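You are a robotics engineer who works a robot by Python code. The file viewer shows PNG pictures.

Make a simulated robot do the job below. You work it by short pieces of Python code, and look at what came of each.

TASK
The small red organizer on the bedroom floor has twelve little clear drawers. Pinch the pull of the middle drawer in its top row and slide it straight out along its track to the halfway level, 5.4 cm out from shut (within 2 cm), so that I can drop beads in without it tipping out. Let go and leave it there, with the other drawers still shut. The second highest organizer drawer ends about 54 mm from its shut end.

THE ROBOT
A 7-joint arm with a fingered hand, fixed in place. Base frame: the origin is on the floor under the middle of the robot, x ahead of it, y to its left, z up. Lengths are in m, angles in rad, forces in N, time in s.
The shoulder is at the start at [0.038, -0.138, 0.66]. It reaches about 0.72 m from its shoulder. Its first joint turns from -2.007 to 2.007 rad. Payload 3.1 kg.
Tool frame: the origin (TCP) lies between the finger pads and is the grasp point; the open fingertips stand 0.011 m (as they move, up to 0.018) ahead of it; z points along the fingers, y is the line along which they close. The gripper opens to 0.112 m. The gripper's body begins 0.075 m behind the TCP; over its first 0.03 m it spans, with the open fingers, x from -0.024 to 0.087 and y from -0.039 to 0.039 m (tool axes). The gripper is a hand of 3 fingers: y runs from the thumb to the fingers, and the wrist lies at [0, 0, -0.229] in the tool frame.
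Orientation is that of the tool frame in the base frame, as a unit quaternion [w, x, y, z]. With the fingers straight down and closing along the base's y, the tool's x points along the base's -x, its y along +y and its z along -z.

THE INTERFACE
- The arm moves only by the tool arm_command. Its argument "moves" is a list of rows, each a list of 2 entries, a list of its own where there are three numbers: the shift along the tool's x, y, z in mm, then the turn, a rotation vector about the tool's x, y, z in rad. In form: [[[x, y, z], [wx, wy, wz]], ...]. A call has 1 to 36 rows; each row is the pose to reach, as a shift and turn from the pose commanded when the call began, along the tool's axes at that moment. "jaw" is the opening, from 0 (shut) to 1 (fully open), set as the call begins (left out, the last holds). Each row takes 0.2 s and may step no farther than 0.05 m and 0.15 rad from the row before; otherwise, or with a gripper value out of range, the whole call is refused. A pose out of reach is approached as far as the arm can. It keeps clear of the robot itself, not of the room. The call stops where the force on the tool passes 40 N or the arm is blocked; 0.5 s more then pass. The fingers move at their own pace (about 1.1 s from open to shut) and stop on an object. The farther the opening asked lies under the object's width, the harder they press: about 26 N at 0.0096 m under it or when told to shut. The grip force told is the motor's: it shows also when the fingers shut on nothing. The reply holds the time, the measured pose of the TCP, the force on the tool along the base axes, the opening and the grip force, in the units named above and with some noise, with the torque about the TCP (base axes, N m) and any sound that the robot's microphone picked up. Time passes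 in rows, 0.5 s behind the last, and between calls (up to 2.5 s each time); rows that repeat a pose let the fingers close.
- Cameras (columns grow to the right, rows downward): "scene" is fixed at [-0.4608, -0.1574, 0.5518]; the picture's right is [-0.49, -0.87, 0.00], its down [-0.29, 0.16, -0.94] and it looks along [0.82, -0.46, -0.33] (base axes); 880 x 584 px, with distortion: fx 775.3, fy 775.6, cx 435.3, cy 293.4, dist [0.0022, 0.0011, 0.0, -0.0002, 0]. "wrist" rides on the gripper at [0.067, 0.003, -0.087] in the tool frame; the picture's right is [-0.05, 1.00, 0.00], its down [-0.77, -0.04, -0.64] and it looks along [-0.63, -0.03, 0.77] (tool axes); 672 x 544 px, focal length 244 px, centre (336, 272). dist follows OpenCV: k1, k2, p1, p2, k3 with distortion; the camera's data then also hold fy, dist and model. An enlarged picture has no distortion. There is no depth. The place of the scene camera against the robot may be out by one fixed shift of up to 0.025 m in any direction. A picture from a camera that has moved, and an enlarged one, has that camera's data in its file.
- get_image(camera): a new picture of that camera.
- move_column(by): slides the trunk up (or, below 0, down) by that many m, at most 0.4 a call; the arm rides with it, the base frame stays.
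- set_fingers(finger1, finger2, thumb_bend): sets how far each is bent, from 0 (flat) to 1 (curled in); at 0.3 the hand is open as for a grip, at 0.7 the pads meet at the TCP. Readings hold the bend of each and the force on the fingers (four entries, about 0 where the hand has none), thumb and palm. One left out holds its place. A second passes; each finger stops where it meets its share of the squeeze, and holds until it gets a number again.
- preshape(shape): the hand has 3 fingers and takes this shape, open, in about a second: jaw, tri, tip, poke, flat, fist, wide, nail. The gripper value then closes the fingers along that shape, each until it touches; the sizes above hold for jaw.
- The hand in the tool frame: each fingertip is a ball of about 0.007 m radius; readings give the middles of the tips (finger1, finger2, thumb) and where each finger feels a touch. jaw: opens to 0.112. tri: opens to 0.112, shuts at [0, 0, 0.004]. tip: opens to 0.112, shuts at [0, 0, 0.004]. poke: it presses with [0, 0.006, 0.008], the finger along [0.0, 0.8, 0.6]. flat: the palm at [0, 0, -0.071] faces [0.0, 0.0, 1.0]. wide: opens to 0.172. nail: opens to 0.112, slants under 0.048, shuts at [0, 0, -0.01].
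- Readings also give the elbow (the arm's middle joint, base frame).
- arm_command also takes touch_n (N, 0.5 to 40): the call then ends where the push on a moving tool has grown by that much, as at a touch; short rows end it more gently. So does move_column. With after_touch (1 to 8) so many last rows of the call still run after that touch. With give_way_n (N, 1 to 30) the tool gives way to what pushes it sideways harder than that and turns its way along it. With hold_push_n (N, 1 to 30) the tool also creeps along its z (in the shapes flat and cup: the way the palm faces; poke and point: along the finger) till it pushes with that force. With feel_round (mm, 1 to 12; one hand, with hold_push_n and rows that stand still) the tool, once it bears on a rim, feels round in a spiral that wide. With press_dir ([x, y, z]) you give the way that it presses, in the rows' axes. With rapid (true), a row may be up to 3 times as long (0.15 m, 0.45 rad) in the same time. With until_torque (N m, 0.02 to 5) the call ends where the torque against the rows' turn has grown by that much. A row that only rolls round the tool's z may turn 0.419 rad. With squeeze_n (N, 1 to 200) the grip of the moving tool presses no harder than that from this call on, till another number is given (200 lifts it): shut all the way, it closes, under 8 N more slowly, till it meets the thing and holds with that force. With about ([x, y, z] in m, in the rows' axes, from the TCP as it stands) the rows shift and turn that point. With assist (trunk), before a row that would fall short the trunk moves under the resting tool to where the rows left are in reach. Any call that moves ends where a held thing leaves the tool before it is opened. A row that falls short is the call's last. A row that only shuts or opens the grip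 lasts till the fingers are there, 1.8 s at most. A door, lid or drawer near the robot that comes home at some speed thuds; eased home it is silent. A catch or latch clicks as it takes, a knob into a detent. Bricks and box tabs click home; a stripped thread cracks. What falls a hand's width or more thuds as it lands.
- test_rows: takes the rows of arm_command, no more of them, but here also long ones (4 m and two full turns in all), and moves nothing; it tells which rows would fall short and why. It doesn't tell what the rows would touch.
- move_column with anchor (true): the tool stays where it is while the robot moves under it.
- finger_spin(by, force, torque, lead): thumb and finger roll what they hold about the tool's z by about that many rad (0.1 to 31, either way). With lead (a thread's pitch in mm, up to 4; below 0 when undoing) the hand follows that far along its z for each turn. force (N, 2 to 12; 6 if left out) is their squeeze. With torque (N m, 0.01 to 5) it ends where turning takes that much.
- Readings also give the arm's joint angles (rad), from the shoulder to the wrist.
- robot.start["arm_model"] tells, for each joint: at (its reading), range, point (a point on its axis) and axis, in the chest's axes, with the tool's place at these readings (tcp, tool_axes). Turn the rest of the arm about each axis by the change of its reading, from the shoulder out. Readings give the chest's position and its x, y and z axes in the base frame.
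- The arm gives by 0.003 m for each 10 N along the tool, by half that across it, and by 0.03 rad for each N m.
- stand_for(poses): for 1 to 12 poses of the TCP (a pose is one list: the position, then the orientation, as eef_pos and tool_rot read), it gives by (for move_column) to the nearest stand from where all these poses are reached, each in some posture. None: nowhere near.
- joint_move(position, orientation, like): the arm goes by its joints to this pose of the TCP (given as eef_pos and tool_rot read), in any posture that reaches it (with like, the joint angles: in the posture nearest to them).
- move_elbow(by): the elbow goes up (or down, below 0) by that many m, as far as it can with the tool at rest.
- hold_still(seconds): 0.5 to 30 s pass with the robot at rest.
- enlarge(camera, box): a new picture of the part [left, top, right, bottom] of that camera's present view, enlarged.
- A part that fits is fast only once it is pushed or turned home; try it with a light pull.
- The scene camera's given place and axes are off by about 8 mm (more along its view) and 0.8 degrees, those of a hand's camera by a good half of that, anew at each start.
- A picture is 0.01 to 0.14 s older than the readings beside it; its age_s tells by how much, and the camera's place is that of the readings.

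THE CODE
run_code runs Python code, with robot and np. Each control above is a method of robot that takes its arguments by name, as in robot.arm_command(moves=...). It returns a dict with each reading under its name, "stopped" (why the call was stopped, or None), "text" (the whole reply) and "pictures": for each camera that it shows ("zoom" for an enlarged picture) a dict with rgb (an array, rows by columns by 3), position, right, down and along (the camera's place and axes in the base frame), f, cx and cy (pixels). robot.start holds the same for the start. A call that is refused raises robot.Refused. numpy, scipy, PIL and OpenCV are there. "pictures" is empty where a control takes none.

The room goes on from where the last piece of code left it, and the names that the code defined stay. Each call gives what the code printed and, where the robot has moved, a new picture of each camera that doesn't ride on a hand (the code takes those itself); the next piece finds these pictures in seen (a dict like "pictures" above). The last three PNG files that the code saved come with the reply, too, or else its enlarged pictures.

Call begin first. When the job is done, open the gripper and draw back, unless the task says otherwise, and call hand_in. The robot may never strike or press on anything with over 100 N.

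Request:
begin()

```text
The code runs in /workdir/runs/start0.
time: 0.0
eef_pos: [-0.0665, -0.3643, 0.328]
tool_rot: [0.001, 0.0, 1.0, 0.001]
ft_force: [-0.1, 0.2, 0.3]
moment: [-0.06, 0.0, 0.0]
grip_width: 0.1121
grasp_force: 0.1
shape: jaw
bend: [0.3, 0.3, 0.3]
finger forces: [0.1, 0.1, 0.1, 0.1, 0.1, 0.0]
fingertips: [[0.0102, 0.0612, 0.0059], [-0.0097, 0.0622, 0.0051], [0.0, -0.064, 0.0034]]
joint angles: [1.724, 0.279, 0.97, 2.169, 1.407, 0.0, 1.302]
elbow: [-0.0515, -0.3314, 0.7851]
trunk travel left (down, up): [-0.257, 0.733]
chest position: [-0.0021, -0.0005, 0.6787]
chest axes: [[1.0, 0.0002, 0.0016], [-0.0002, 1.0, 0.0015], [-0.0016, -0.0015, 1.0]]
at 0 s; pictures: scene
```

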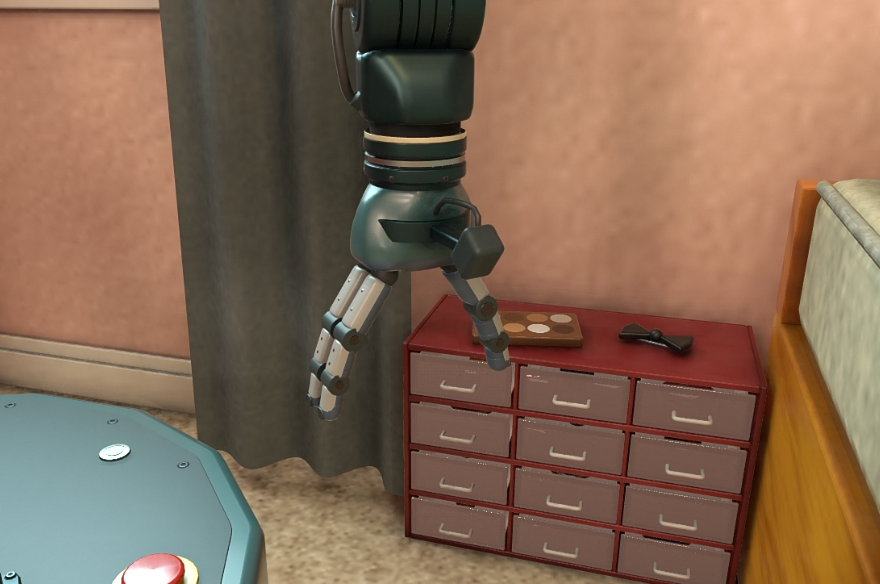

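```python
import numpy as np
from PIL import Image
print(robot.start.keys())
print({k:v for k,v in robot.start.items() if k not in ('pictures','text')})
for c,p in robot.start['pictures'].items():
    print(c,{k:v for k,v in p.items() if k!='rgb'})
w=robot.get_image(camera='wrist')
print(w['text'])
pw=w['pictures']['wrist']
print({k:v for k,v in pw.items() if k!='rgb'})
Image.fromarray(pw['rgb']).save('w0.png')
z=robot.enlarge(camera='scene',box=[390,280,790,584])
pz=z['pictures']['zoom']
print({k:v for k,v in pz.items() if k!='rgb'}, pz['rgb'].shape)
Image.fromarray(pz['rgb']).save('z0.png')
```

```text
dict_keys(['stopped', 'text', 'time', 'eef_pos', 'tool_rot', 'ft_force', 'moment', 'grip_width', 'grasp_force', 'shape', 'bend', 'finger forces', 'fingertips', 'joint angles', 'elbow', 'trunk travel left (down, up)', 'chest position', 'chest axes', 'pictures', 'arm_model'])
{'stopped': None, 'time': 0.0, 'eef_pos': [-0.0665, -0.3643, 0.328], 'tool_rot': [0.001, 0.0, 1.0, 0.001], 'ft_force': [-0.1, 0.2, 0.3], 'moment': [-0.06, 0.0, 0.0], 'grip_width': 0.1121, 'grasp_force': 0.1, 'shape': 'jaw', 'bend': [0.3, 0.3, 0.3], 'finger forces': [0.1, 0.1, 0.1, 0.1, 0.1, 0.0], 'fingertips': [[0.0102, 0.0612, 0.0059], [-0.0097, 0.0622, 0.0051], [0.0, -0.064, 0.0034]], 'joint angles': [1.724, 0.279, 0.97, 2.169, 1.407, 0.0, 1.302], 'elbow': [-0.0515, -0.3314, 0.7851], 'trunk travel left (down, up)': [-0.257, 0.733], 'chest position': [-0.0021, -0.0005, 0.6787], 'chest axes': [[1.0, 0.0002, 0.0016], [-0.0002, 1.0, 0.0015], [-0.0016, -0.0015, 1.0]], 'arm_model': {'at': [1.72526, 0.27943, 0.97128, 2.16962, 1.40621, -0.00035, 1.30132], 'range': [[-1.95477, 1.95477], [-2.35619, 2.35619], [-0.31416, 2.70526], [0.03491, 2.56563], [-2.86234, 2.86234], [-2.00713, 2.00713], [-3.00197, 3.00197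]], 'point': [[0.0609, 0.0009, -0.1], [0.0395, -0.1373, -0.0197], [0.0396, -0.1373, 0.0003], [-0.0499, -0.3307, 0.106], [-0.0641, -0.3611, 0.0334], [-0.0644, -0.3615, -0.1211], [-0.0646, -0.3616, -0.1911]], 'axis': [[-0.0016, -0.0015, -1.0], [-0.0016, -0.0015, -1.0], [0.9073, -0.4204, -0.0008], [0.9073, -0.4204, -0.0008], [-0.0019, -0.0022, -1.0], [-0.2661, -0.9639, 0.0027], [-0.0023, -0.0021, -1.0]], 'slides': [False, False, False, False, False, False, False], 'tcp': [-0.065, -0.362, -0.3498], 'tool_axes': [[-1.0, -0.0002, 0.0023], [-0.0002, 1.0, -0.0021], [-0.0023, -0.0021, -1.0]]}}
scene {'position': array([-0.4608, -0.1574,  0.5518]), 'right': array([-0.4903, -0.8716,  0.    ]), 'down': array([-0.2894,  0.1628, -0.9433]), 'along': array([ 0.8221, -0.4625, -0.3321]), 'f': 775.3, 'cx': 435.3, 'cy': 293.4, 'fy': 775.6, 'dist': array([ 0.0022,  0.0011,  0.    , -0.0002,  0.    ]), 'model': 'radial', 'age_s': 0.045}
wrist {'position': array([-0.1328, -0.3597,  0.4141]), 'right': array([0.045 , 0.999 , 0.0024]), 'down': array([ 0.7705, -0.0362,  0.6364]), 'along': array([ 0.6358, -0.0268, -0.7713]), 'f': 243.5, 'cx': 336.0, 'cy': 272.0, 'age_s': 0.03}
taken
{'position': array([-0.1328, -0.3597,  0.4141]), 'right': array([0.045 , 0.999 , 0.0024]), 'down': array([ 0.7705, -0.0362,  0.6364]), 'along': array([ 0.6358, -0.0268, -0.7713]), 'f': 243.5, 'cx': 336.0, 'cy': 272.0, 'age_s': 0.03}
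{'position': array([-0.4608, -0.1574,  0.5518]), 'right': array([-0.4903, -0.8716,  0.    ]), 'down': array([-0.2894,  0.1628, -0.9433]), 'along': array([ 0.8221, -0.4625, -0.3321]), 'f': 1480.9, 'cx': 144.5, 'cy': 25.5, 'age_s': 0.045} (580, 880, 3)
at 0 s; pictures: w0.png, z0.png
```

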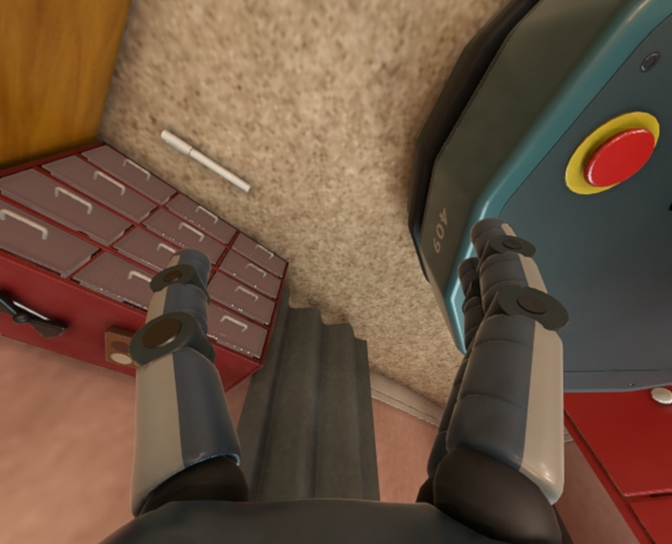

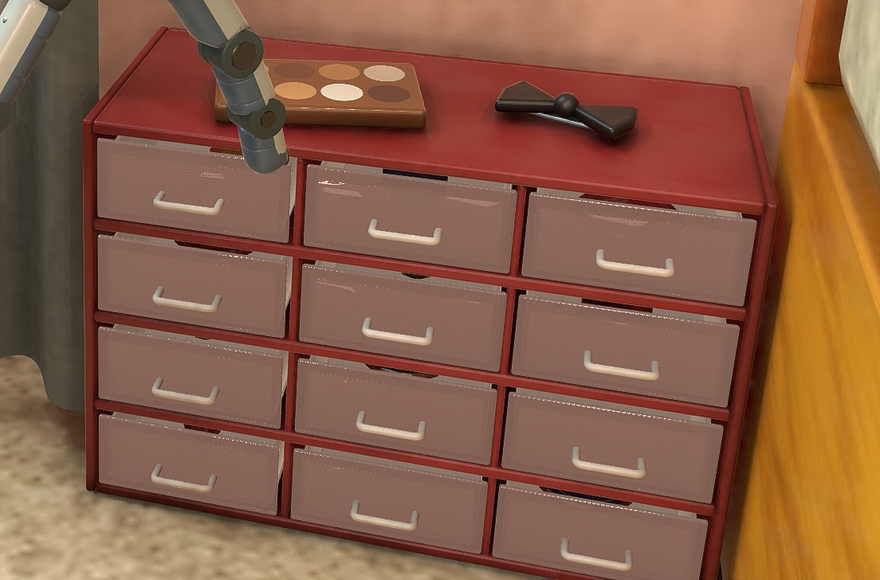

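```python
from scipy.spatial.transform import Rotation as R
import cv2
def ray(p,u,v):
    d=np.array(p['along'])+np.array(p['right'])*(u-p['cx'])/p['f']+np.array(p['down'])*(v-p['cy'])/p.get('fy',p['f'])
    return np.array(p['position']), d/np.linalg.norm(d)
def proj(p,X):
    d=np.array(X)-p['position']
    z=d@p['along']
    return np.array([p['cx']+p['f']*(d@p['right'])/z, p['cy']+p.get('fy',p['f'])*(d@p['down'])/z])
def tri(rays):
    A=np.zeros((3,3));b=np.zeros(3)
    for o,d in rays:
        M=np.eye(3)-np.outer(d,d);A+=M;b+=M@o
    X=np.linalg.solve(A,b)
    return X,[float(np.linalg.norm((np.eye(3)-np.outer(d,d))@(X-o))) for o,d in rays]
def onz(p,u,v,z):
    o,d=ray(p,u,v); return o+d*(z-o[2])/d[2]
ps=robot.start['pictures']['scene']
print('floor corner scene',onz(pz,90,491,0),'wrist',onz(pw,288,261,0), 'other', onz(pw,104,141,0))
pairs={'BL':((90,491),(288,261)),'h_top_left':((187,210),(234,321)),'h_top_right':((635,271),(24,220)),'h_2_right':((621,373),(75,196)),'h_3_right':((608,470),(110,178)),'h_4_right':((596,563),(138,165)),'h_4_mid':((384,524),(207,212)),'h_4_left':((183,486),(264,249))}
for k,(a,b) in pairs.items():
    X,e=tri([ray(pz,*a),ray(pw,*b)]);print(k,X.round(4),np.round(e,4))
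z=robot.enlarge(camera='wrist',box=[0,120,310,400]); pz2=z['pictures']['zoom']
Image.fromarray(pz2['rgb']).save('z1.png')
z=robot.enlarge(camera='scene',box=[505,345,645,435]); pz3=z['pictures']['zoom']
Image.fromarray(pz3['rgb']).save('z2.png')
```

```text
floor corner scene [ 0.19683013 -0.49030735  0.        ] wrist [ 0.17349742 -0.4745858   0.        ] other [-0.06659898 -0.7156096   0.        ]
BL [ 0.1367 -0.4604  0.0501] [0.0004 0.0004]
h_top_left [ 0.0784 -0.4836  0.2378] [0.0001 0.0001]
h_top_right [-0.0403 -0.6529  0.2131] [0.0037 0.0037]
h_2_right [-0.042  -0.6488  0.1608] [0.0041 0.0041]
h_3_right [-0.0445 -0.6449  0.1101] [0.0037 0.0037]
h_4_right [-0.0449 -0.6436  0.0567] [0.0037 0.0037]
h_4_mid [ 0.0271 -0.5698  0.0609] [0.002 0.002]
h_4_left [ 0.0949 -0.4924  0.069 ] [0.0006 0.0006]
at 0 s; pictures: z1.png, z2.png
```

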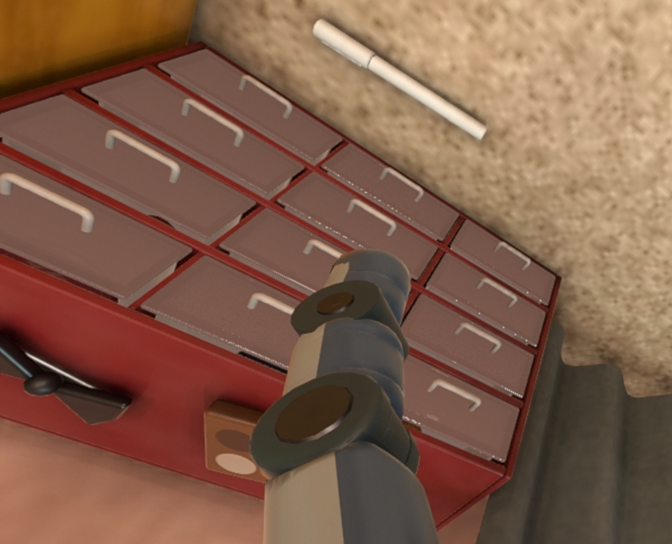

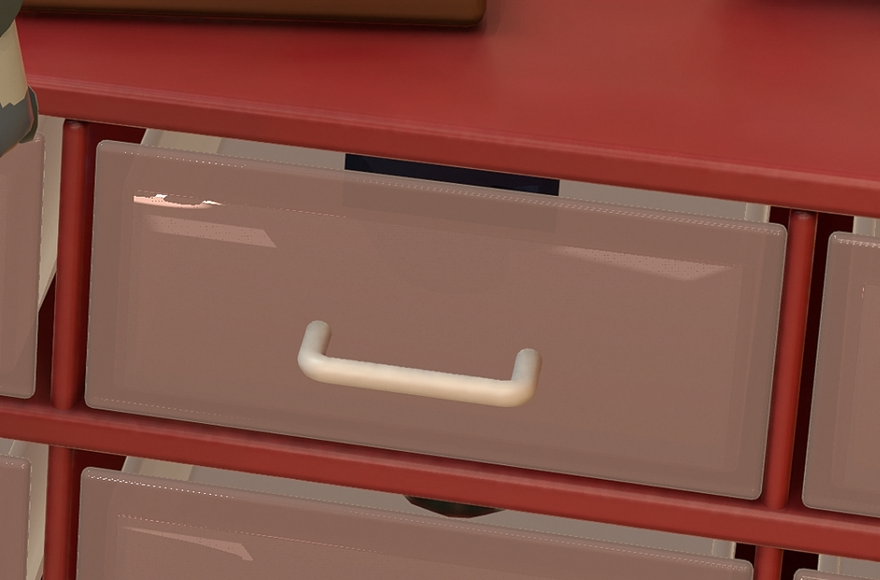

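```python
def q2R(q): return R.from_quat([q[1],q[2],q[3],q[0]])
def R2q(r):
    q=r.as_quat(); return [float(q[3]),float(q[0]),float(q[1]),float(q[2])]
last=robot.start
def show(r):
    print({k:r.get(k) for k in ('stopped','time','eef_pos','tool_rot','ft_force','moment','grip_width','grasp_force','joint angles','elbow','finger forces')})
def rows_to(P,Rt,step=0.02,astep=0.08,frm=None):
    f=frm or last
    p0=np.array(f['eef_pos']);R0=q2R(f['tool_rot'])
    dp=R0.inv().apply(np.array(P)-p0); dr=(R0.inv()*Rt).as_rotvec()
    n=int(max(1,np.ceil(np.linalg.norm(dp)/step),np.ceil(np.linalg.norm(dr)/astep)))
    return [[(dp*1000*i/n).tolist(),(dr*i/n).tolist()] for i in range(1,n+1)]
def go(P,Rt,step=0.02,astep=0.08,**kw):
    global last
    rows=rows_to(P,Rt,step,astep)
    rows.append(rows[-1])
    last=robot.arm_command(moves=rows,**kw); show(last); return last
def wpic(name):
    p=robot.get_image(camera='wrist')['pictures']['wrist']
    Image.fromarray(p['rgb']).save(name+'.png'); return p
Rd=R.from_euler('z',-45,degrees=True)*R.from_quat([0,1,0,0])
print(robot.test_rows(moves=rows_to([-0.07,-0.46,0.31],Rd))['text'])
print('base edge', onz(pw,412,235,0.05), onz(pw,480,215,0.3))
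```

```text
would fall short: row 7, 8, 9, 10 (row 7: joint 7 at its end (1 is at the shoulder); short by 0.008 m and 0.07 rad; another posture of the arm reaches the last pose; with assist the robot looks for a place from which the rows are in reach)
fingertips at the last pose, as now bent (base frame): [[-0.032, -0.407, 0.306], [-0.018, -0.421, 0.306], [-0.114, -0.503, 0.307]]
base edge [ 0.09087252 -0.23773744  0.05      ] [-0.07294089 -0.28861411  0.3       ]
at 0 s; pictures: scene
```

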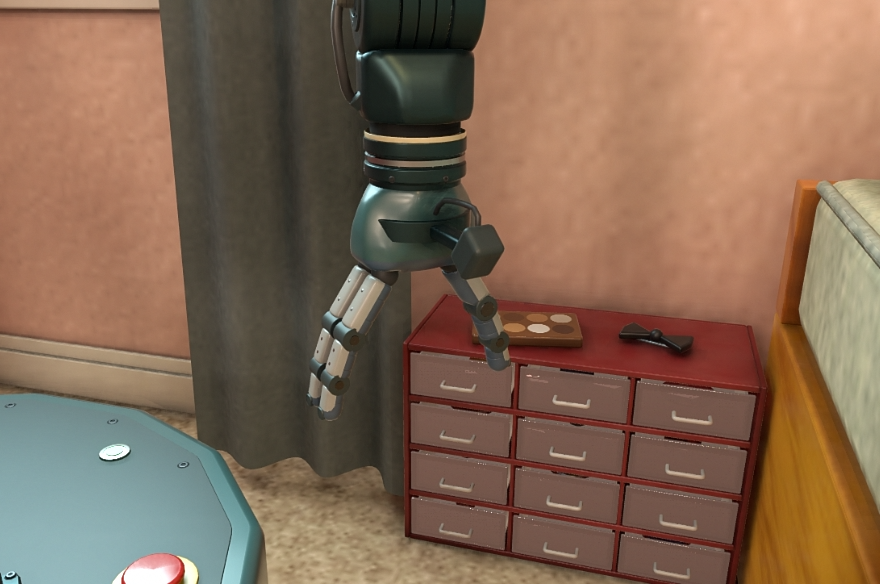

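```python
am=robot.start['arm_model']
AT=np.array(am['at']);RNG=np.array(am['range']);PT=np.array(am['point']);AX=np.array(am['axis'])
AX=AX/np.linalg.norm(AX,axis=1)[:,None]
TA=np.array(am['tool_axes']).T
def fk(q,chest=None):
    ch=np.array(chest if chest is not None else last['chest position']); CA=np.array(last['chest axes']).T
    Rm=np.eye(3);t=np.zeros(3);pts=[]
    for i in range(7):
        pts.append(ch+CA@(Rm@PT[i]+t))
        Ri=R.from_rotvec(AX[i]*(q[i]-AT[i])).as_matrix()
        t=Rm@(PT[i]-Ri@PT[i])+t; Rm=Rm@Ri
    return ch+CA@(Rm@np.array(am['tcp'])+t), R.from_matrix(CA@Rm@TA), np.array(pts)
from scipy.optimize import least_squares
def ik(P,Rt,q0,chest=None,w=0.002):
    def f(q):
        p,r,_=fk(q,chest); return np.r_[p-P,0.3*(r*Rt.inv()).as_rotvec(),w*(q-q0)]
    s=least_squares(f,np.clip(q0,RNG[:,0]+0.02,RNG[:,1]-0.02),bounds=(RNG[:,0]+0.01,RNG[:,1]-0.01))
    return s.x,np.linalg.norm(s.fun[:6])
print(fk(AT)[0],fk(AT)[2].round(3))
n=np.array([-0.709,0.706,0]);n/=np.linalg.norm(n);up=np.array([0,0,1.]);t=np.cross(n,up)
print(n,t)
def Rg(sign,tilt=0,n_=None):
    nn=n if n_ is None else n_
    z=-nn*np.cos(tilt)-up*np.sin(tilt); y=sign*(up*np.cos(tilt)-nn*np.sin(tilt)); x=np.cross(y,z)
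    return R.from_matrix(np.c_[x,y,z])
H=np.array([0.02,-0.57,0.225])
for sign in (1,-1):
  for tilt in (0,0.25):
    Rt=Rg(sign,tilt)
    print(sign,tilt,'x',Rt.as_matrix()[:,0].round(2),robot.stand_for(poses=[list(H+n*d)+R2q(Rt) for d in (0,0.054,0.12)])['text'])
rng=np.random.default_rng(0)
for dz in (-0.1,-0.2):
  ch=np.array(last['chest position'])+[0,0,dz]
  for sign in (1,-1):
    for k in range(4):
        q0=AT+ (rng.normal(size=7)*[0.2,0.5,0.3,0.3,1.5,1,1.5] if k else 0)
        q,e=ik(H+n*0.06,Rg(sign),q0,ch)
        if e<0.003: print(dz,sign,q.round(2),round(e,4),'elbow',fk(q,ch)[2][3].round(3))
```

```text
[-0.06646792 -0.3619883   0.328253  ] [[ 0.059  0.001  0.579]
 [ 0.037 -0.138  0.659]
 [ 0.038 -0.138  0.679]
 [-0.052 -0.331  0.784]
 [-0.066 -0.362  0.711]
 [-0.066 -0.362  0.557]
 [-0.066 -0.362  0.487]]
[-0.70860435  0.70560603  0.        ] [ 0.70560603  0.70860435 -0.        ]
1 0 x [0.71 0.71 0.  ] by: -0.2
1 0.25 x [ 0.71  0.71 -0.  ] by: -0.2
-1 0 x [-0.71 -0.71  0.  ] by: -0.2
-1 0.25 x [-0.71 -0.71  0.  ] by: -0.2
-0.1 1 [ 1.94  0.31  2.22  0.43 -1.48 -1.52  0.49] 0.0007 elbow [-0.098 -0.26   0.41 ]
-0.1 -1 [1.94 0.31 2.22 0.43 1.66 1.52 0.49] 0.0006 elbow [-0.098 -0.26   0.41 ]
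-0.1 -1 [1.94 0.31 2.21 0.44 1.66 1.52 0.48] 0.0008 elbow [-0.098 -0.261  0.411]
-0.1 -1 [1.94 0.31 2.22 0.43 1.66 1.52 0.49] 0.0006 elbow [-0.098 -0.26   0.41 ]
-0.2 -1 [1.89 0.39 1.58 1.38 1.64 1.56 0.18] 0.0 elbow [-0.137 -0.311  0.443]
-0.2 -1 [1.94 0.31 1.58 1.4  1.67 1.55 0.16] 0.0001 elbow [-0.141 -0.312  0.444]
-0.2 -1 [1.92 0.35 1.58 1.4  1.66 1.56 0.17] 0.0001 elbow [-0.139 -0.312  0.444]
at 0 s; pictures: scene
```

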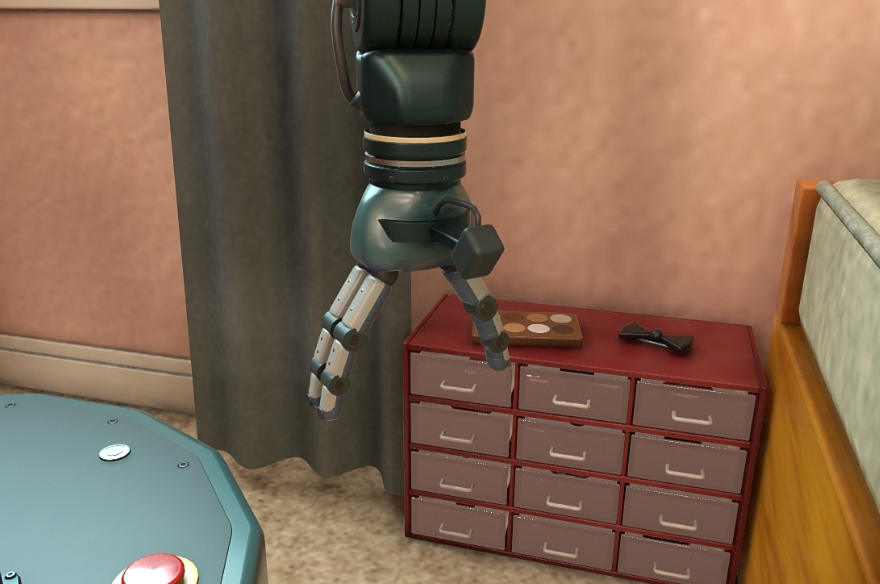

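```python
Rt=Rg(-1)
P1=H+n*0.11+[0,0,0.2]
q1,e=ik(P1,Rt,np.array([1.85,0.45,1.58,1.38,1.64,1.56,0.18]));print(q1.round(2),e)
qn=np.array(last['joint angles'])
for s in np.linspace(0,1,9):
    p,r,pts=fk(qn+(q1-qn)*s)
    print(round(s,2),'tcp',p.round(3),'n,t',round((p-H)@n,3),round((p-H)@t,3),'wrist',pts[5].round(3),round((pts[5]-H)@t,3),'elbow',pts[3].round(3))
print(robot.test_rows(moves=rows_to(P1,Rt,0.03,0.1))['text'])
```

```text
[1.94 0.48 1.58 1.4  1.5  1.58 0.16] 2.7633403421357407e-06
0.0 tcp [-0.066 -0.363  0.329] n,t 0.207 0.086 wrist [-0.066 -0.362  0.557] 0.087 elbow [-0.052 -0.331  0.784]
0.12 tcp [-0.047 -0.386  0.317] n,t 0.177 0.084 wrist [-0.087 -0.366  0.542] 0.069 elbow [-0.069 -0.332  0.768]
0.25 tcp [-0.031 -0.41   0.314] n,t 0.149 0.078 wrist [-0.107 -0.368  0.525] 0.053 elbow [-0.086 -0.331  0.751]
0.38 tcp [-0.02  -0.434  0.319] n,t 0.124 0.068 wrist [-0.128 -0.368  0.509] 0.039 elbow [-0.102 -0.328  0.734]
0.5 tcp [-0.016 -0.457  0.33 ] n,t 0.105 0.055 wrist [-0.148 -0.365  0.492] 0.027 elbow [-0.117 -0.323  0.716]
0.62 tcp [-0.018 -0.475  0.348] n,t 0.093 0.04 wrist [-0.168 -0.359  0.475] 0.017 elbow [-0.132 -0.316  0.698]
0.75 tcp [-0.026 -0.489  0.371] n,t 0.09 0.025 wrist [-0.187 -0.352  0.458] 0.009 elbow [-0.146 -0.307  0.68 ]
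0.88 tcp [-0.039 -0.495  0.397] n,t 0.095 0.011 wrist [-0.204 -0.342  0.442] 0.003 elbow [-0.158 -0.297  0.662]
1.0 tcp [-0.058 -0.492  0.425] n,t 0.11 -0.0 wrist [-0.22  -0.331  0.425] 0.0 elbow [-0.168 -0.285  0.644]
every row is in reach
fingertips at the last pose, as now bent (base frame): [[-0.06, -0.501, 0.364], [-0.046, -0.487, 0.364], [-0.054, -0.493, 0.489]]
at 0 s; pictures: scene
```

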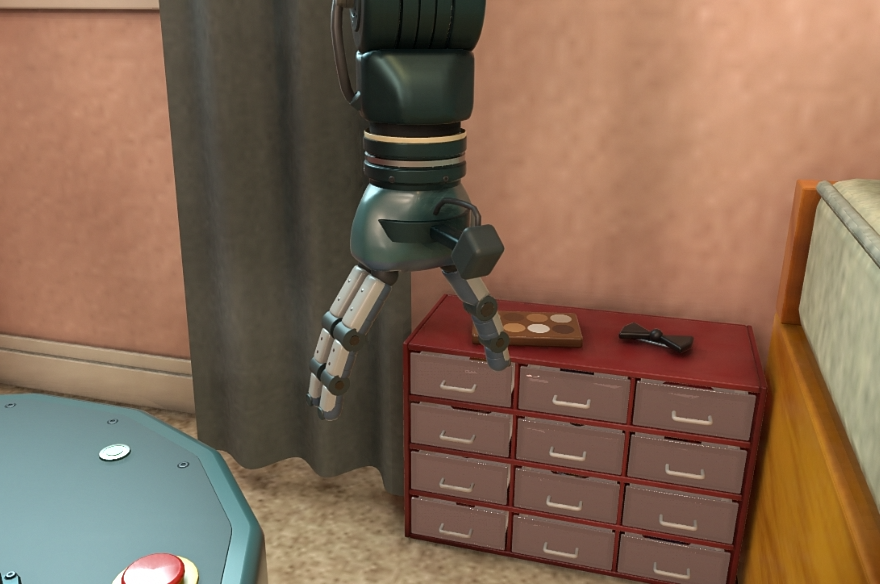

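```python
go(P1,Rt,0.03,0.08)
pA=wpic('wA')
```

```text
{'stopped': None, 'time': 4.9, 'eef_pos': [-0.0575, -0.4909, 0.4258], 'tool_rot': [-0.274, 0.272, -0.652, 0.653], 'ft_force': [0.1, -0.6, 0.7], 'moment': [-0.04, 0.03, 0.0], 'grip_width': 0.1121, 'grasp_force': 0.0, 'joint angles': [1.534, 1.019, 1.646, 1.145, 1.379, 1.642, 0.346], 'elbow': [-0.1281, -0.2682, 0.6298], 'finger forces': [0.0, 0.0, 0.1, 0.1, 0.1, 0.1]}
at 5 s; pictures: scene, wA.png
```

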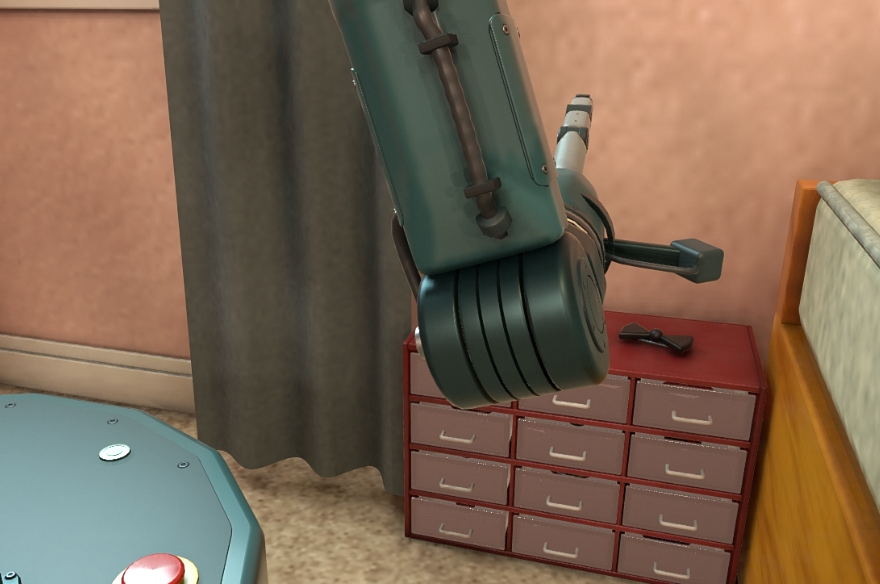

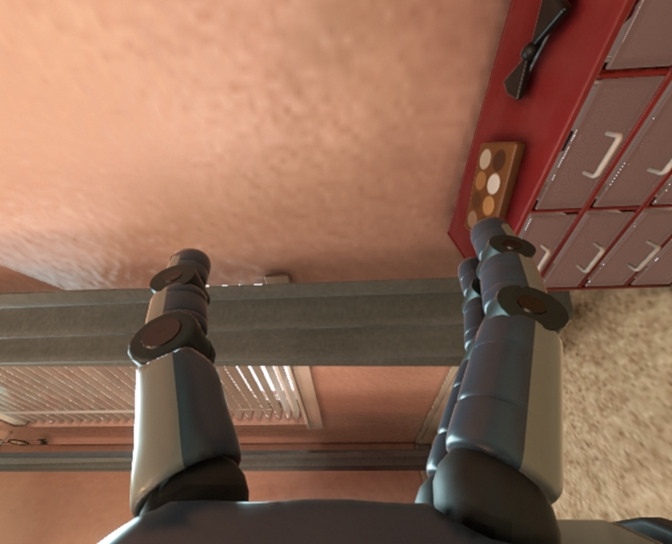

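```python
def wzoom(name,box):
    p=robot.enlarge(camera='wrist',box=box)['pictures']['zoom']
    Image.fromarray(p['rgb']).save(name+'.png'); return p
zA=wzoom('zA',[520,70,672,240])
last=robot.move_column(by=-0.1);show(last)
pB=wpic('wB')
```

```text
{'stopped': None, 'time': 7.2, 'eef_pos': [-0.0575, -0.4896, 0.3254], 'tool_rot': [-0.27, 0.272, -0.652, 0.654], 'ft_force': [-0.5, -0.4, 0.5], 'moment': [0.0, -0.04, -0.02], 'grip_width': 0.1121, 'grasp_force': 0.0, 'joint angles': [1.536, 1.019, 1.635, 1.161, 1.381, 1.641, 0.332], 'elbow': [-0.1283, -0.2662, 0.5305], 'finger forces': [0.0, 0.0, 0.0, 0.1, 0.1, 0.1]}
at 7 s; pictures: scene, zA.png, wB.png
```

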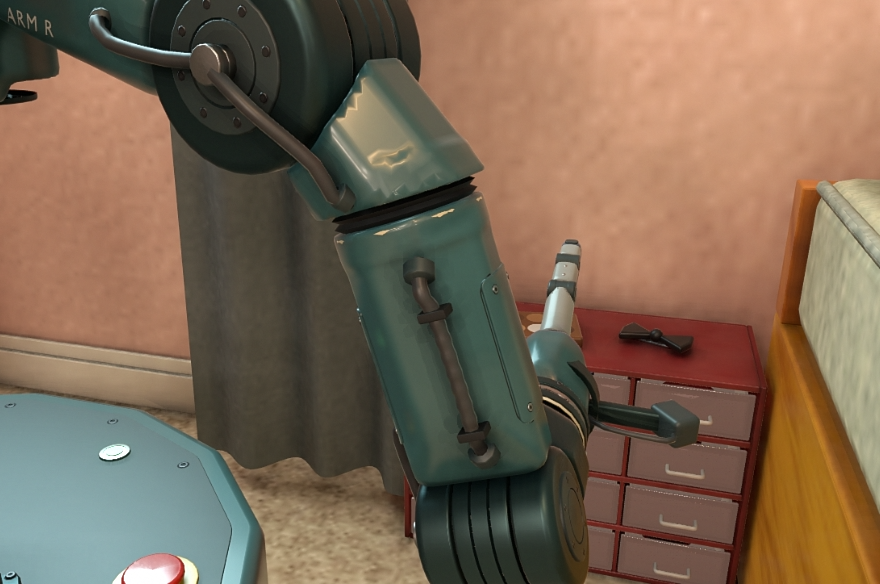

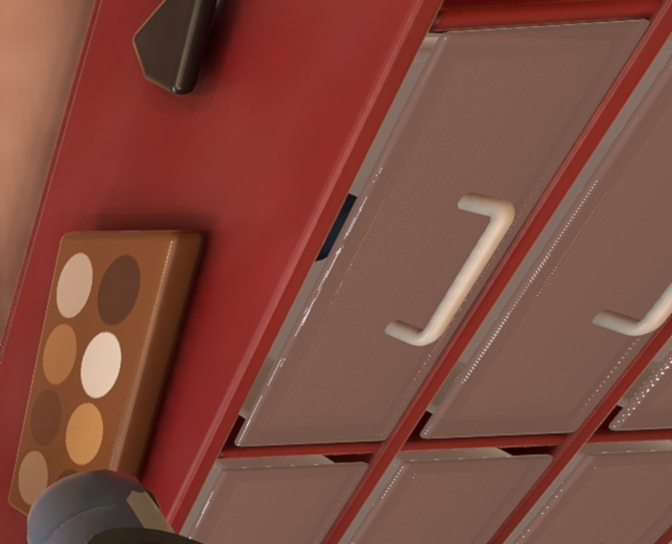

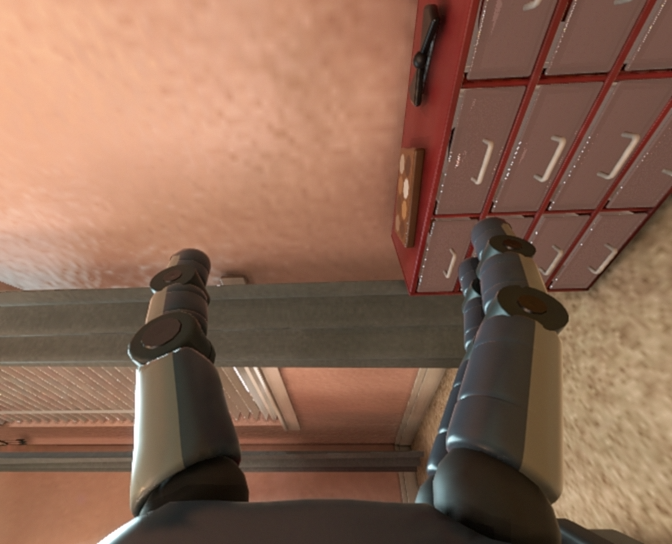

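```python
zB=wzoom('zB',[400,70,572,240])
for k,a,b in [('R',(505,208),(492,146)),('L',(425,338),(478,181))]:
    X,e=tri([ray(zA,*a),ray(pB,*b)]);print(k,X.round(4),np.round(e,4))
print(robot.stand_for(poses=[list(H+n*0.11)+R2q(Rt)])['text'])
print(last['trunk travel left (down, up)'])
```

```text
R [ 0.0241 -0.5941  0.2002] [0.0007 0.0007]
L [ 0.0422 -0.5718  0.2038] [0.0009 0.0009]
by: -0.1
[-0.157, 0.833]
at 7 s; pictures: scene, zB.png
```

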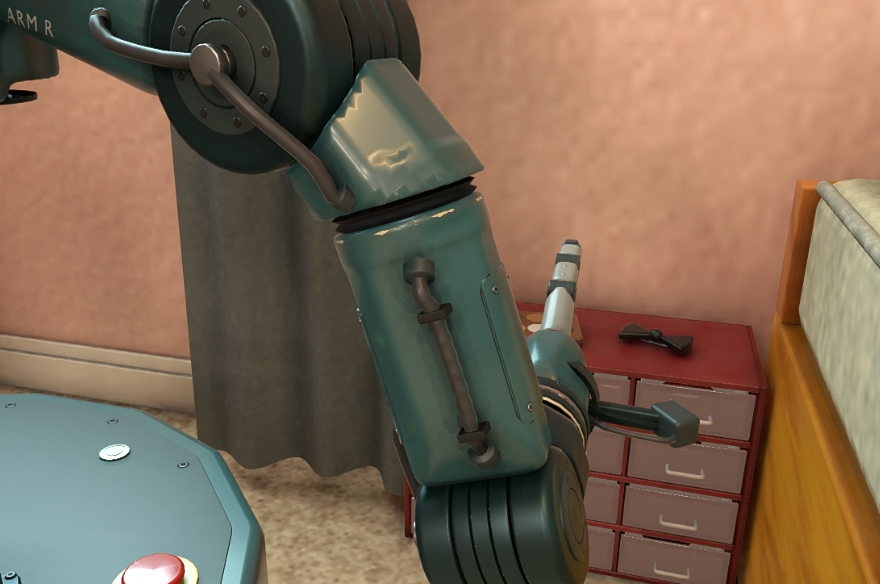

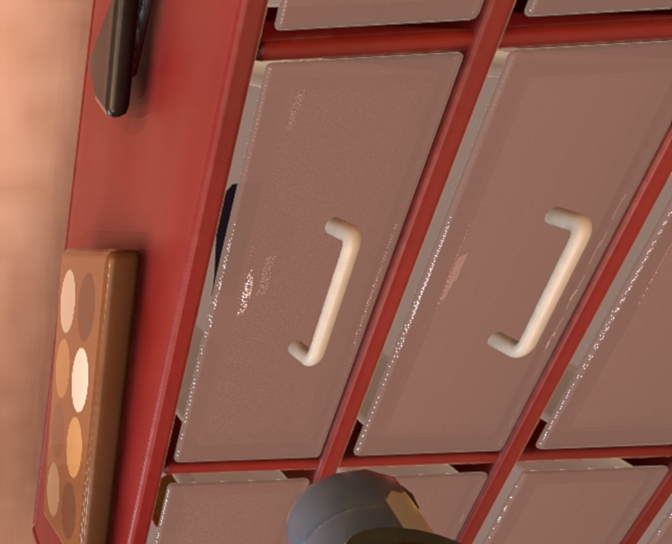

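```python
H=np.array([0.033,-0.583,0.202])
P=H+n*0.085;P[2]=0.325
go(P,Rt,0.015,jaw=0.45)
last=robot.move_column(by=-0.122);show(last)
print(last['fingertips'])
pC=wpic('wC')
zC=wzoom('zC',[250,100,430,300])
```

```text
{'stopped': None, 'time': 8.7, 'eef_pos': [-0.0276, -0.5242, 0.3262], 'tool_rot': [-0.27, 0.272, -0.652, 0.654], 'ft_force': [-0.6, -0.3, -0.5], 'moment': [0.02, 0.01, -0.02], 'grip_width': 0.0563, 'grasp_force': 2.8, 'joint angles': [1.477, 0.958, 1.644, 1.138, 1.494, 1.602, 0.353], 'elbow': [-0.1038, -0.2903, 0.5292], 'finger forces': [0.0, 0.0, 0.0, 0.0, 0.0, 0.1]}
{'stopped': None, 'time': 10.6, 'eef_pos': [-0.0268, -0.524, 0.2036], 'tool_rot': [-0.27, 0.272, -0.653, 0.654], 'ft_force': [0.4, 0.9, -1.2], 'moment': [0.01, 0.03, 0.02], 'grip_width': 0.0499, 'grasp_force': 0.2, 'joint angles': [1.468, 0.97, 1.646, 1.131, 1.491, 1.602, 0.361], 'elbow': [-0.1038, -0.2909, 0.404], 'finger forces': [0.0, 0.0, 0.1, 0.0, 0.0, 0.1]}
[[0.0105, 0.0313, 0.004], [-0.0096, 0.0316, 0.0045], [-0.0007, -0.0332, 0.0046]]
at 11 s; pictures: scene, wC.png, zC.png
```

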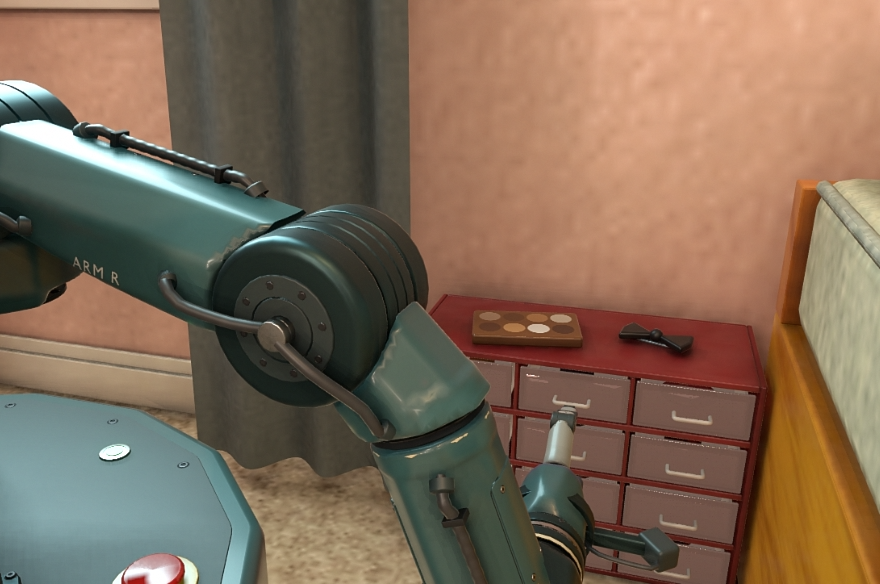

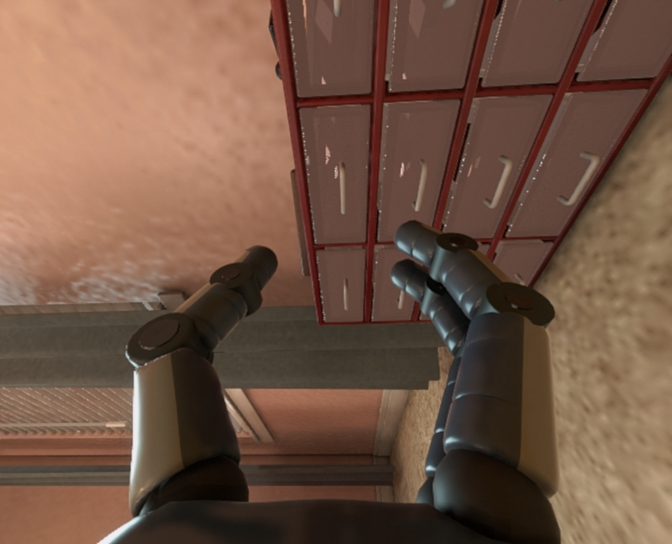

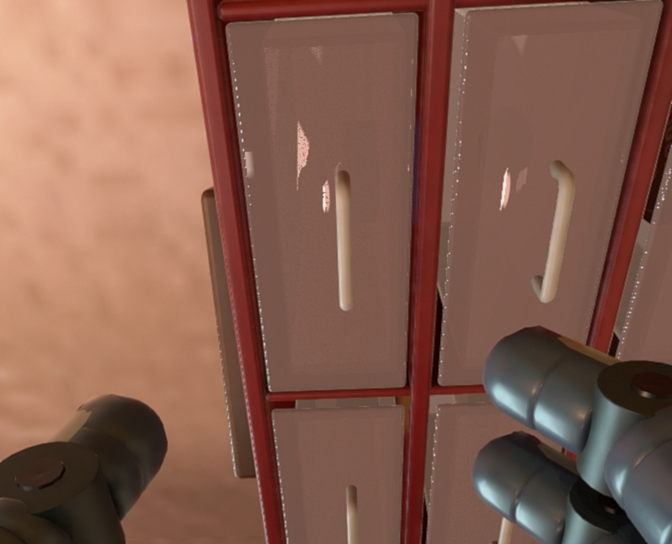

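```python
obs={'TR':[(zA,441,36),(zB,266,62),(zC,227,23)],
'BR':[(zA,648,19),(zB,463,52),(zC,417,13)],
'BL':[(zA,384,440),(zB,320,457),(zC,407,388)],
'TL':[(zA,236,446),(zB,174,461),(zC,266,392)],
'Rb':[(zA,505,208),(zB,351,234),(zC,344,179)],
'Lb':[(zA,425,338),(zB,311,357),(zC,346,303)],
'Rr':[(zA,466,202),(zB,332,227)],
'Lr':[(zA,393,329),(zB,295,349)]}
sc={'TL':(97,141),'TR':(787,225),'BR':(758,499),'BL':(86,406),'Lb':(312,366),'Rb':(521,393),'Lr':(319,330),'Rr':(529,358)}
X={}
for k,o in obs.items():
    X[k],e=tri([ray(*a) for a in o]);d=X[k]-H
    print(k,X[k].round(4),np.round(e,4),'n,t,z',np.round([d@n,d@t,d[2]],4),'scene resid',(proj(pz3,X[k])-sc[k]).round(0))
for a,b in (('TL','TR'),('BL','BR'),('Lb','Rb')):
    d=X[a]-X[b];print(np.degrees(np.arctan2(d[1],d[0])),np.linalg.norm(d),d[2])
# facing from horizontal lines in single views
def hdir(p,a,b):
    m=np.cross(ray(p,*a)[1],ray(p,*b)[1]); d=np.cross(m,up); d*=np.sign(d[0]); return np.degrees(np.arctan2(d[1],d[0]))
print('zA',hdir(zA,(441,36),(236,446)),hdir(zA,(648,19),(384,440)),'zB',hdir(zB,(463,52),(320,457)),'scene',hdir(pz,(95,127),(765,207)),hdir(pz,(97,404),(728,508)))
```

```text
TR [ 0.0091 -0.6297  0.2261] [0.0011 0.0012 0.0005] n,t,z [-0.016  -0.05    0.0241] scene resid [ 14. 103.]
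BR [ 0.008  -0.629   0.1814] [0.0005 0.0007 0.0002] n,t,z [-0.0147 -0.0503 -0.0206] scene resid [ 19. 103.]
BL [ 0.0812 -0.5563  0.1803] [0.0006 0.0007 0.0002] n,t,z [-0.0153  0.0529 -0.0217] scene resid [  5. 110.]
TL [ 0.0794 -0.5562  0.2271] [0.0008 0.0008 0.0003] n,t,z [-0.014   0.0518  0.0251] scene resid [ 12. 105.]
Rb [ 0.0246 -0.5967  0.1996] [0.0015 0.0011 0.0018] n,t,z [-0.0038 -0.0156 -0.0024] scene resid [ 22. 105.]
Lb [ 0.0466 -0.5737  0.2   ] [0.0011 0.001  0.0004] n,t,z [-0.0031  0.0162 -0.002 ] scene resid [ 15. 104.]
Rr [ 0.0296 -0.6009  0.2025] [0.0004 0.0004] n,t,z [-0.0102 -0.0151  0.0005] scene resid [ 16. 101.]
Lr [ 0.0517 -0.5787  0.2023] [0.0005 0.0005] n,t,z [-0.0102  0.0163  0.0003] scene resid [ 14. 104.]
46.29037536328834 0.10175849242733816 0.0009247808228675936
44.81762920676877 0.10322222303853129 -0.0011559586499673424
46.26984857931931 0.03181757007759149 0.00037575503423042944
zA 45.57921731930946 45.470571362200985 zB 45.89035168791399 scene 44.04009727622908 44.729744990711474
at 11 s; pictures: none, as the robot has not moved
```

```python
from PIL import ImageDraw
ang=np.radians(45.3);t=np.array([np.cos(ang),np.sin(ang),0]);n=np.array([-np.sin(ang),np.cos(ang),0])
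Rt=Rg(-1)
H=np.array([0.0356,-0.5852,0.2008])
go(H+n*0.035,Rt,0.01,jaw=0.2)
last=robot.hold_still(seconds=1.0);show(last);print(last['fingertips'])
def overlay(p,name,extra=()):
    im=Image.fromarray(p['rgb']).copy();d=ImageDraw.Draw(im)
    Rm=q2R(last['tool_rot']);P=np.array(last['eef_pos'])
    for f in last['fingertips']:
        Xf=P+Rm.apply(f);u=proj(p,Xf);r=p['f']*0.007/((Xf-p['position'])@p['along'])
        d.ellipse([u[0]-r,u[1]-r,u[0]+r,u[1]+r],outline=(0,255,0))
    for Xe in extra:
        u=proj(p,Xe);d.ellipse([u[0]-3,u[1]-3,u[0]+3,u[1]+3],outline=(0,255,255))
    im.save(name+'.png')
pD=wpic('wD')
zD=wzoom('zD',[250,150,430,330])
overlay(zD,'zDo',X.values())
```

```text
{'stopped': None, 'time': 12.2, 'eef_pos': [0.0102, -0.5599, 0.1995], 'tool_rot': [0.275, -0.269, 0.654, -0.651], 'ft_force': [0.2, 0.6, 0.4], 'moment': [0.03, -0.01, 0.02], 'grip_width': 0.023, 'grasp_force': 0.0, 'joint angles': [1.421, 0.88, 1.674, 1.072, 1.618, 1.552, 0.403], 'elbow': [-0.0724, -0.3116, 0.3993], 'finger forces': [0.0, 0.0, 0.0, 0.0, 0.0, 0.0]}
{'stopped': None, 'time': 13.2, 'eef_pos': [0.0106, -0.5598, 0.1993], 'tool_rot': [0.275, -0.269, 0.654, -0.651], 'ft_force': [0.2, 0.4, 0.3], 'moment': [0.0, 0.0, 0.01], 'grip_width': 0.023, 'grasp_force': 0.0, 'joint angles': [1.419, 0.88, 1.674, 1.072, 1.618, 1.55, 0.403], 'elbow': [-0.0724, -0.3116, 0.3993], 'finger forces': [0.1, 0.0, 0.0, 0.0, 0.0, 0.0]}
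[[0.01, 0.0185, 0.004], [-0.0109, 0.0181, 0.0044], [-0.0002, -0.0189, 0.0033]]
at 13 s; pictures: scene, wD.png, zD.png, zDo.png
```

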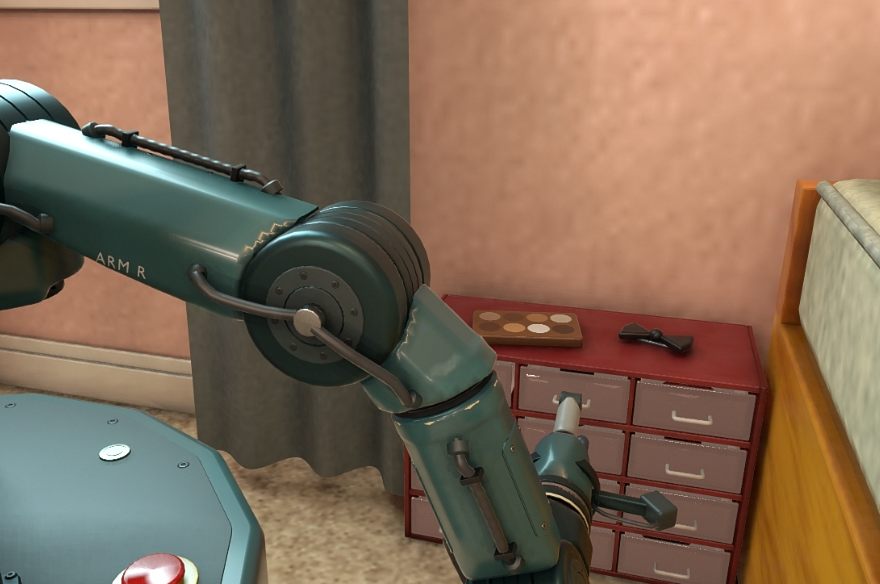

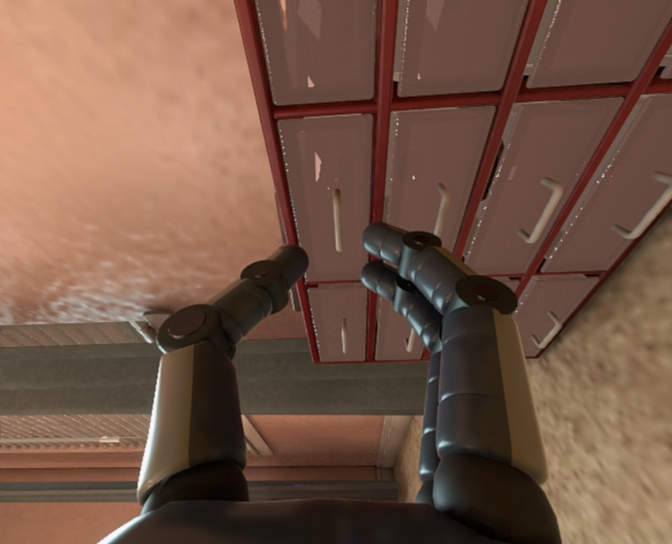

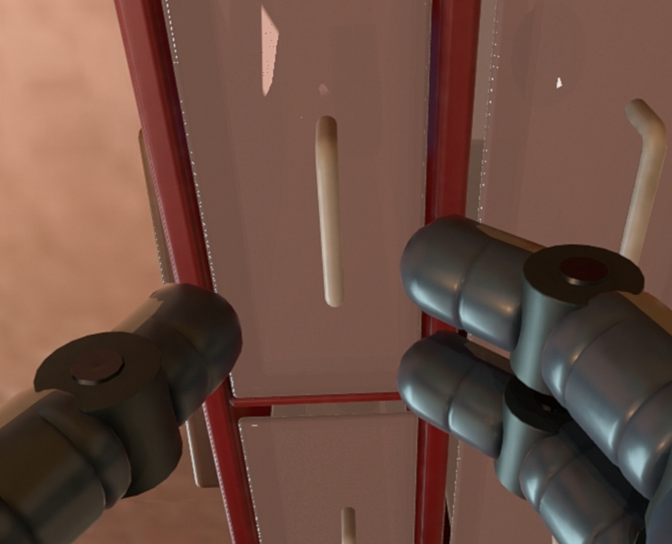

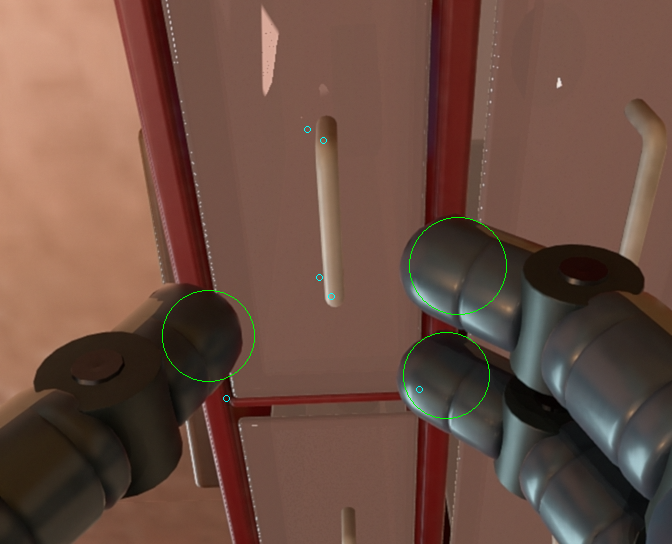

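```python
H[2]=0.1995
go(H+n*0.008,Rt,0.003,touch_n=2.0)
print(last['text'])
d=np.array(last['eef_pos'])-H;print('n,t,z',d@n,d@t,d[2])
zE=wzoom('zE',[250,170,430,350])
overlay(zE,'zEo',X.values())
```

```text
{'stopped': None, 'time': 15.7, 'eef_pos': [0.0305, -0.5808, 0.2015], 'tool_rot': [-0.27, 0.275, -0.652, 0.652], 'ft_force': [-0.3, -0.3, 0.1], 'moment': [-0.02, 0.02, 0.01], 'grip_width': 0.023, 'grasp_force': 0.1, 'joint angles': [1.396, 0.831, 1.686, 1.028, 1.681, 1.517, 0.415], 'elbow': [-0.0568, -0.3181, 0.395], 'finger forces': [0.0, 0.0, 0.0, 0.0, 0.0, 0.0]}
time: 15.7
eef_pos: [0.0305, -0.5808, 0.2015]
tool_rot: [-0.27, 0.275, -0.652, 0.652]
ft_force: [-0.3, -0.3, 0.1]
moment: [-0.02, 0.02, 0.01]
grip_width: 0.023
grasp_force: 0.1
shape: jaw
bend: [0.62, 0.62, 0.62]
finger forces: [0.0, 0.0, 0.0, 0.0, 0.0, 0.0]
fingertips: [[0.01, 0.0185, 0.004], [-0.0109, 0.0181, 0.0044], [-0.0002, -0.0189, 0.0033]]
joint angles: [1.396, 0.831, 1.686, 1.028, 1.681, 1.517, 0.415]
elbow: [-0.0568, -0.3181, 0.395]
joints allow a turn about the tool's z of: [2.793, -3.84]
trunk travel left (down, up): [-0.035, 0.955]
chest position: [0.0011, -0.0012, 0.4556]
chest axes: [[1.0, 0.0, 0.0014], [0.0, 1.0, 0.0017], [-0.0014, -0.0017, 1.0]]
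n,t,z 0.006720014009118529 -0.000459795299292353 0.0020000000000000018
at 16 s; pictures: scene, zE.png, zEo.png
```

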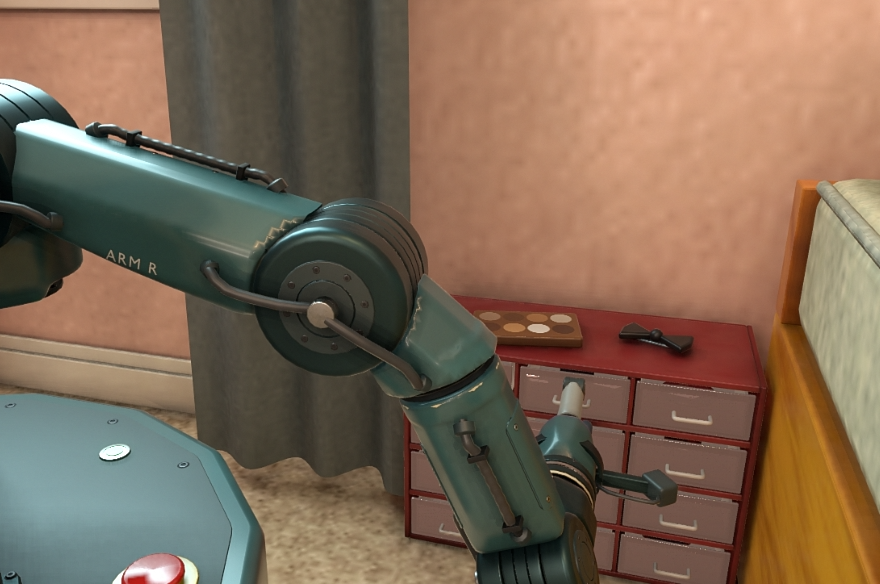

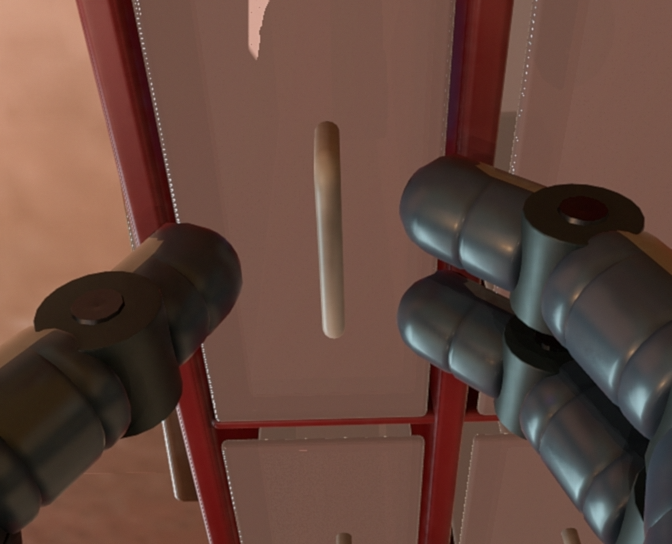

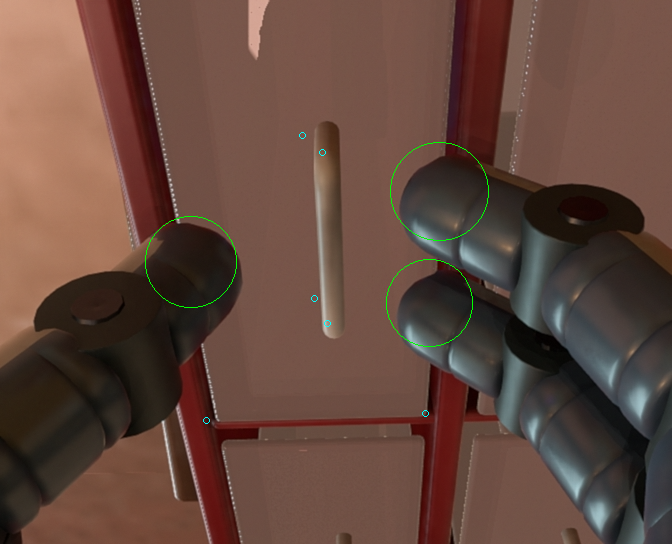

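```python
def rel(r=None):
    r=r or last
    d=np.array(r['eef_pos'])-H; return np.round([d@n,d@t,d[2]],4)
for i in range(3):
    last=robot.hold_still(seconds=0.5);print(rel(),last['tool_rot'],last['ft_force'])
zE2=wzoom('zE2',[250,170,430,350])
overlay(zE2,'zEo',X.values())
print(zE['position'],zE2['position'])
obs2={'BL':[(zA,384,440),(zB,320,457),(zC,407,388),(zD,421,393),(zE,428,416)],
'TL':[(zA,236,446),(zB,174,461),(zC,266,392),(zD,232,398),(zE,215,422)],
'Lb':[(zA,425,338),(zB,311,357),(zC,346,303),(zD,334,296),(zE,333,326)],
'Rr':[(zA,466,202),(zB,332,227),(zD,326,126),(zE,327,134)]}
for k,o in obs2.items():
    Y,e=tri([ray(*a) for a in o]);d=Y-H
    print(k,np.round(e,4),'n,t,z',np.round([d@n,d@t,d[2]],4))
```

```text
[ 0.0068 -0.0004  0.0019] [0.269, -0.275, 0.653, -0.653] [0.2, -0.3, 0.4]
[ 0.0068 -0.0004  0.0019] [0.27, -0.275, 0.653, -0.652] [0.1, -0.3, 0.0]
[ 0.0068 -0.0004  0.0019] [0.27, -0.275, 0.653, -0.652] [-0.2, 1.6, 0.0]
[-0.0778 -0.5651  0.1978] [-0.0779 -0.565   0.1978]
BL [0.0003 0.001  0.0003 0.0006 0.0004] n,t,z [-0.0118  0.0528 -0.0194]
TL [0.0007 0.0012 0.0008 0.0003 0.001 ] n,t,z [-0.0116  0.0522  0.0268]
Lb [0.0009 0.0013 0.0004 0.0002 0.0006] n,t,z [-0.0001  0.0162  0.0001]
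Rr [0.0005 0.0012 0.0001 0.0007] n,t,z [-0.0106 -0.0143 -0.0001]
at 17 s; pictures: scene, zE2.png, zEo.png
```

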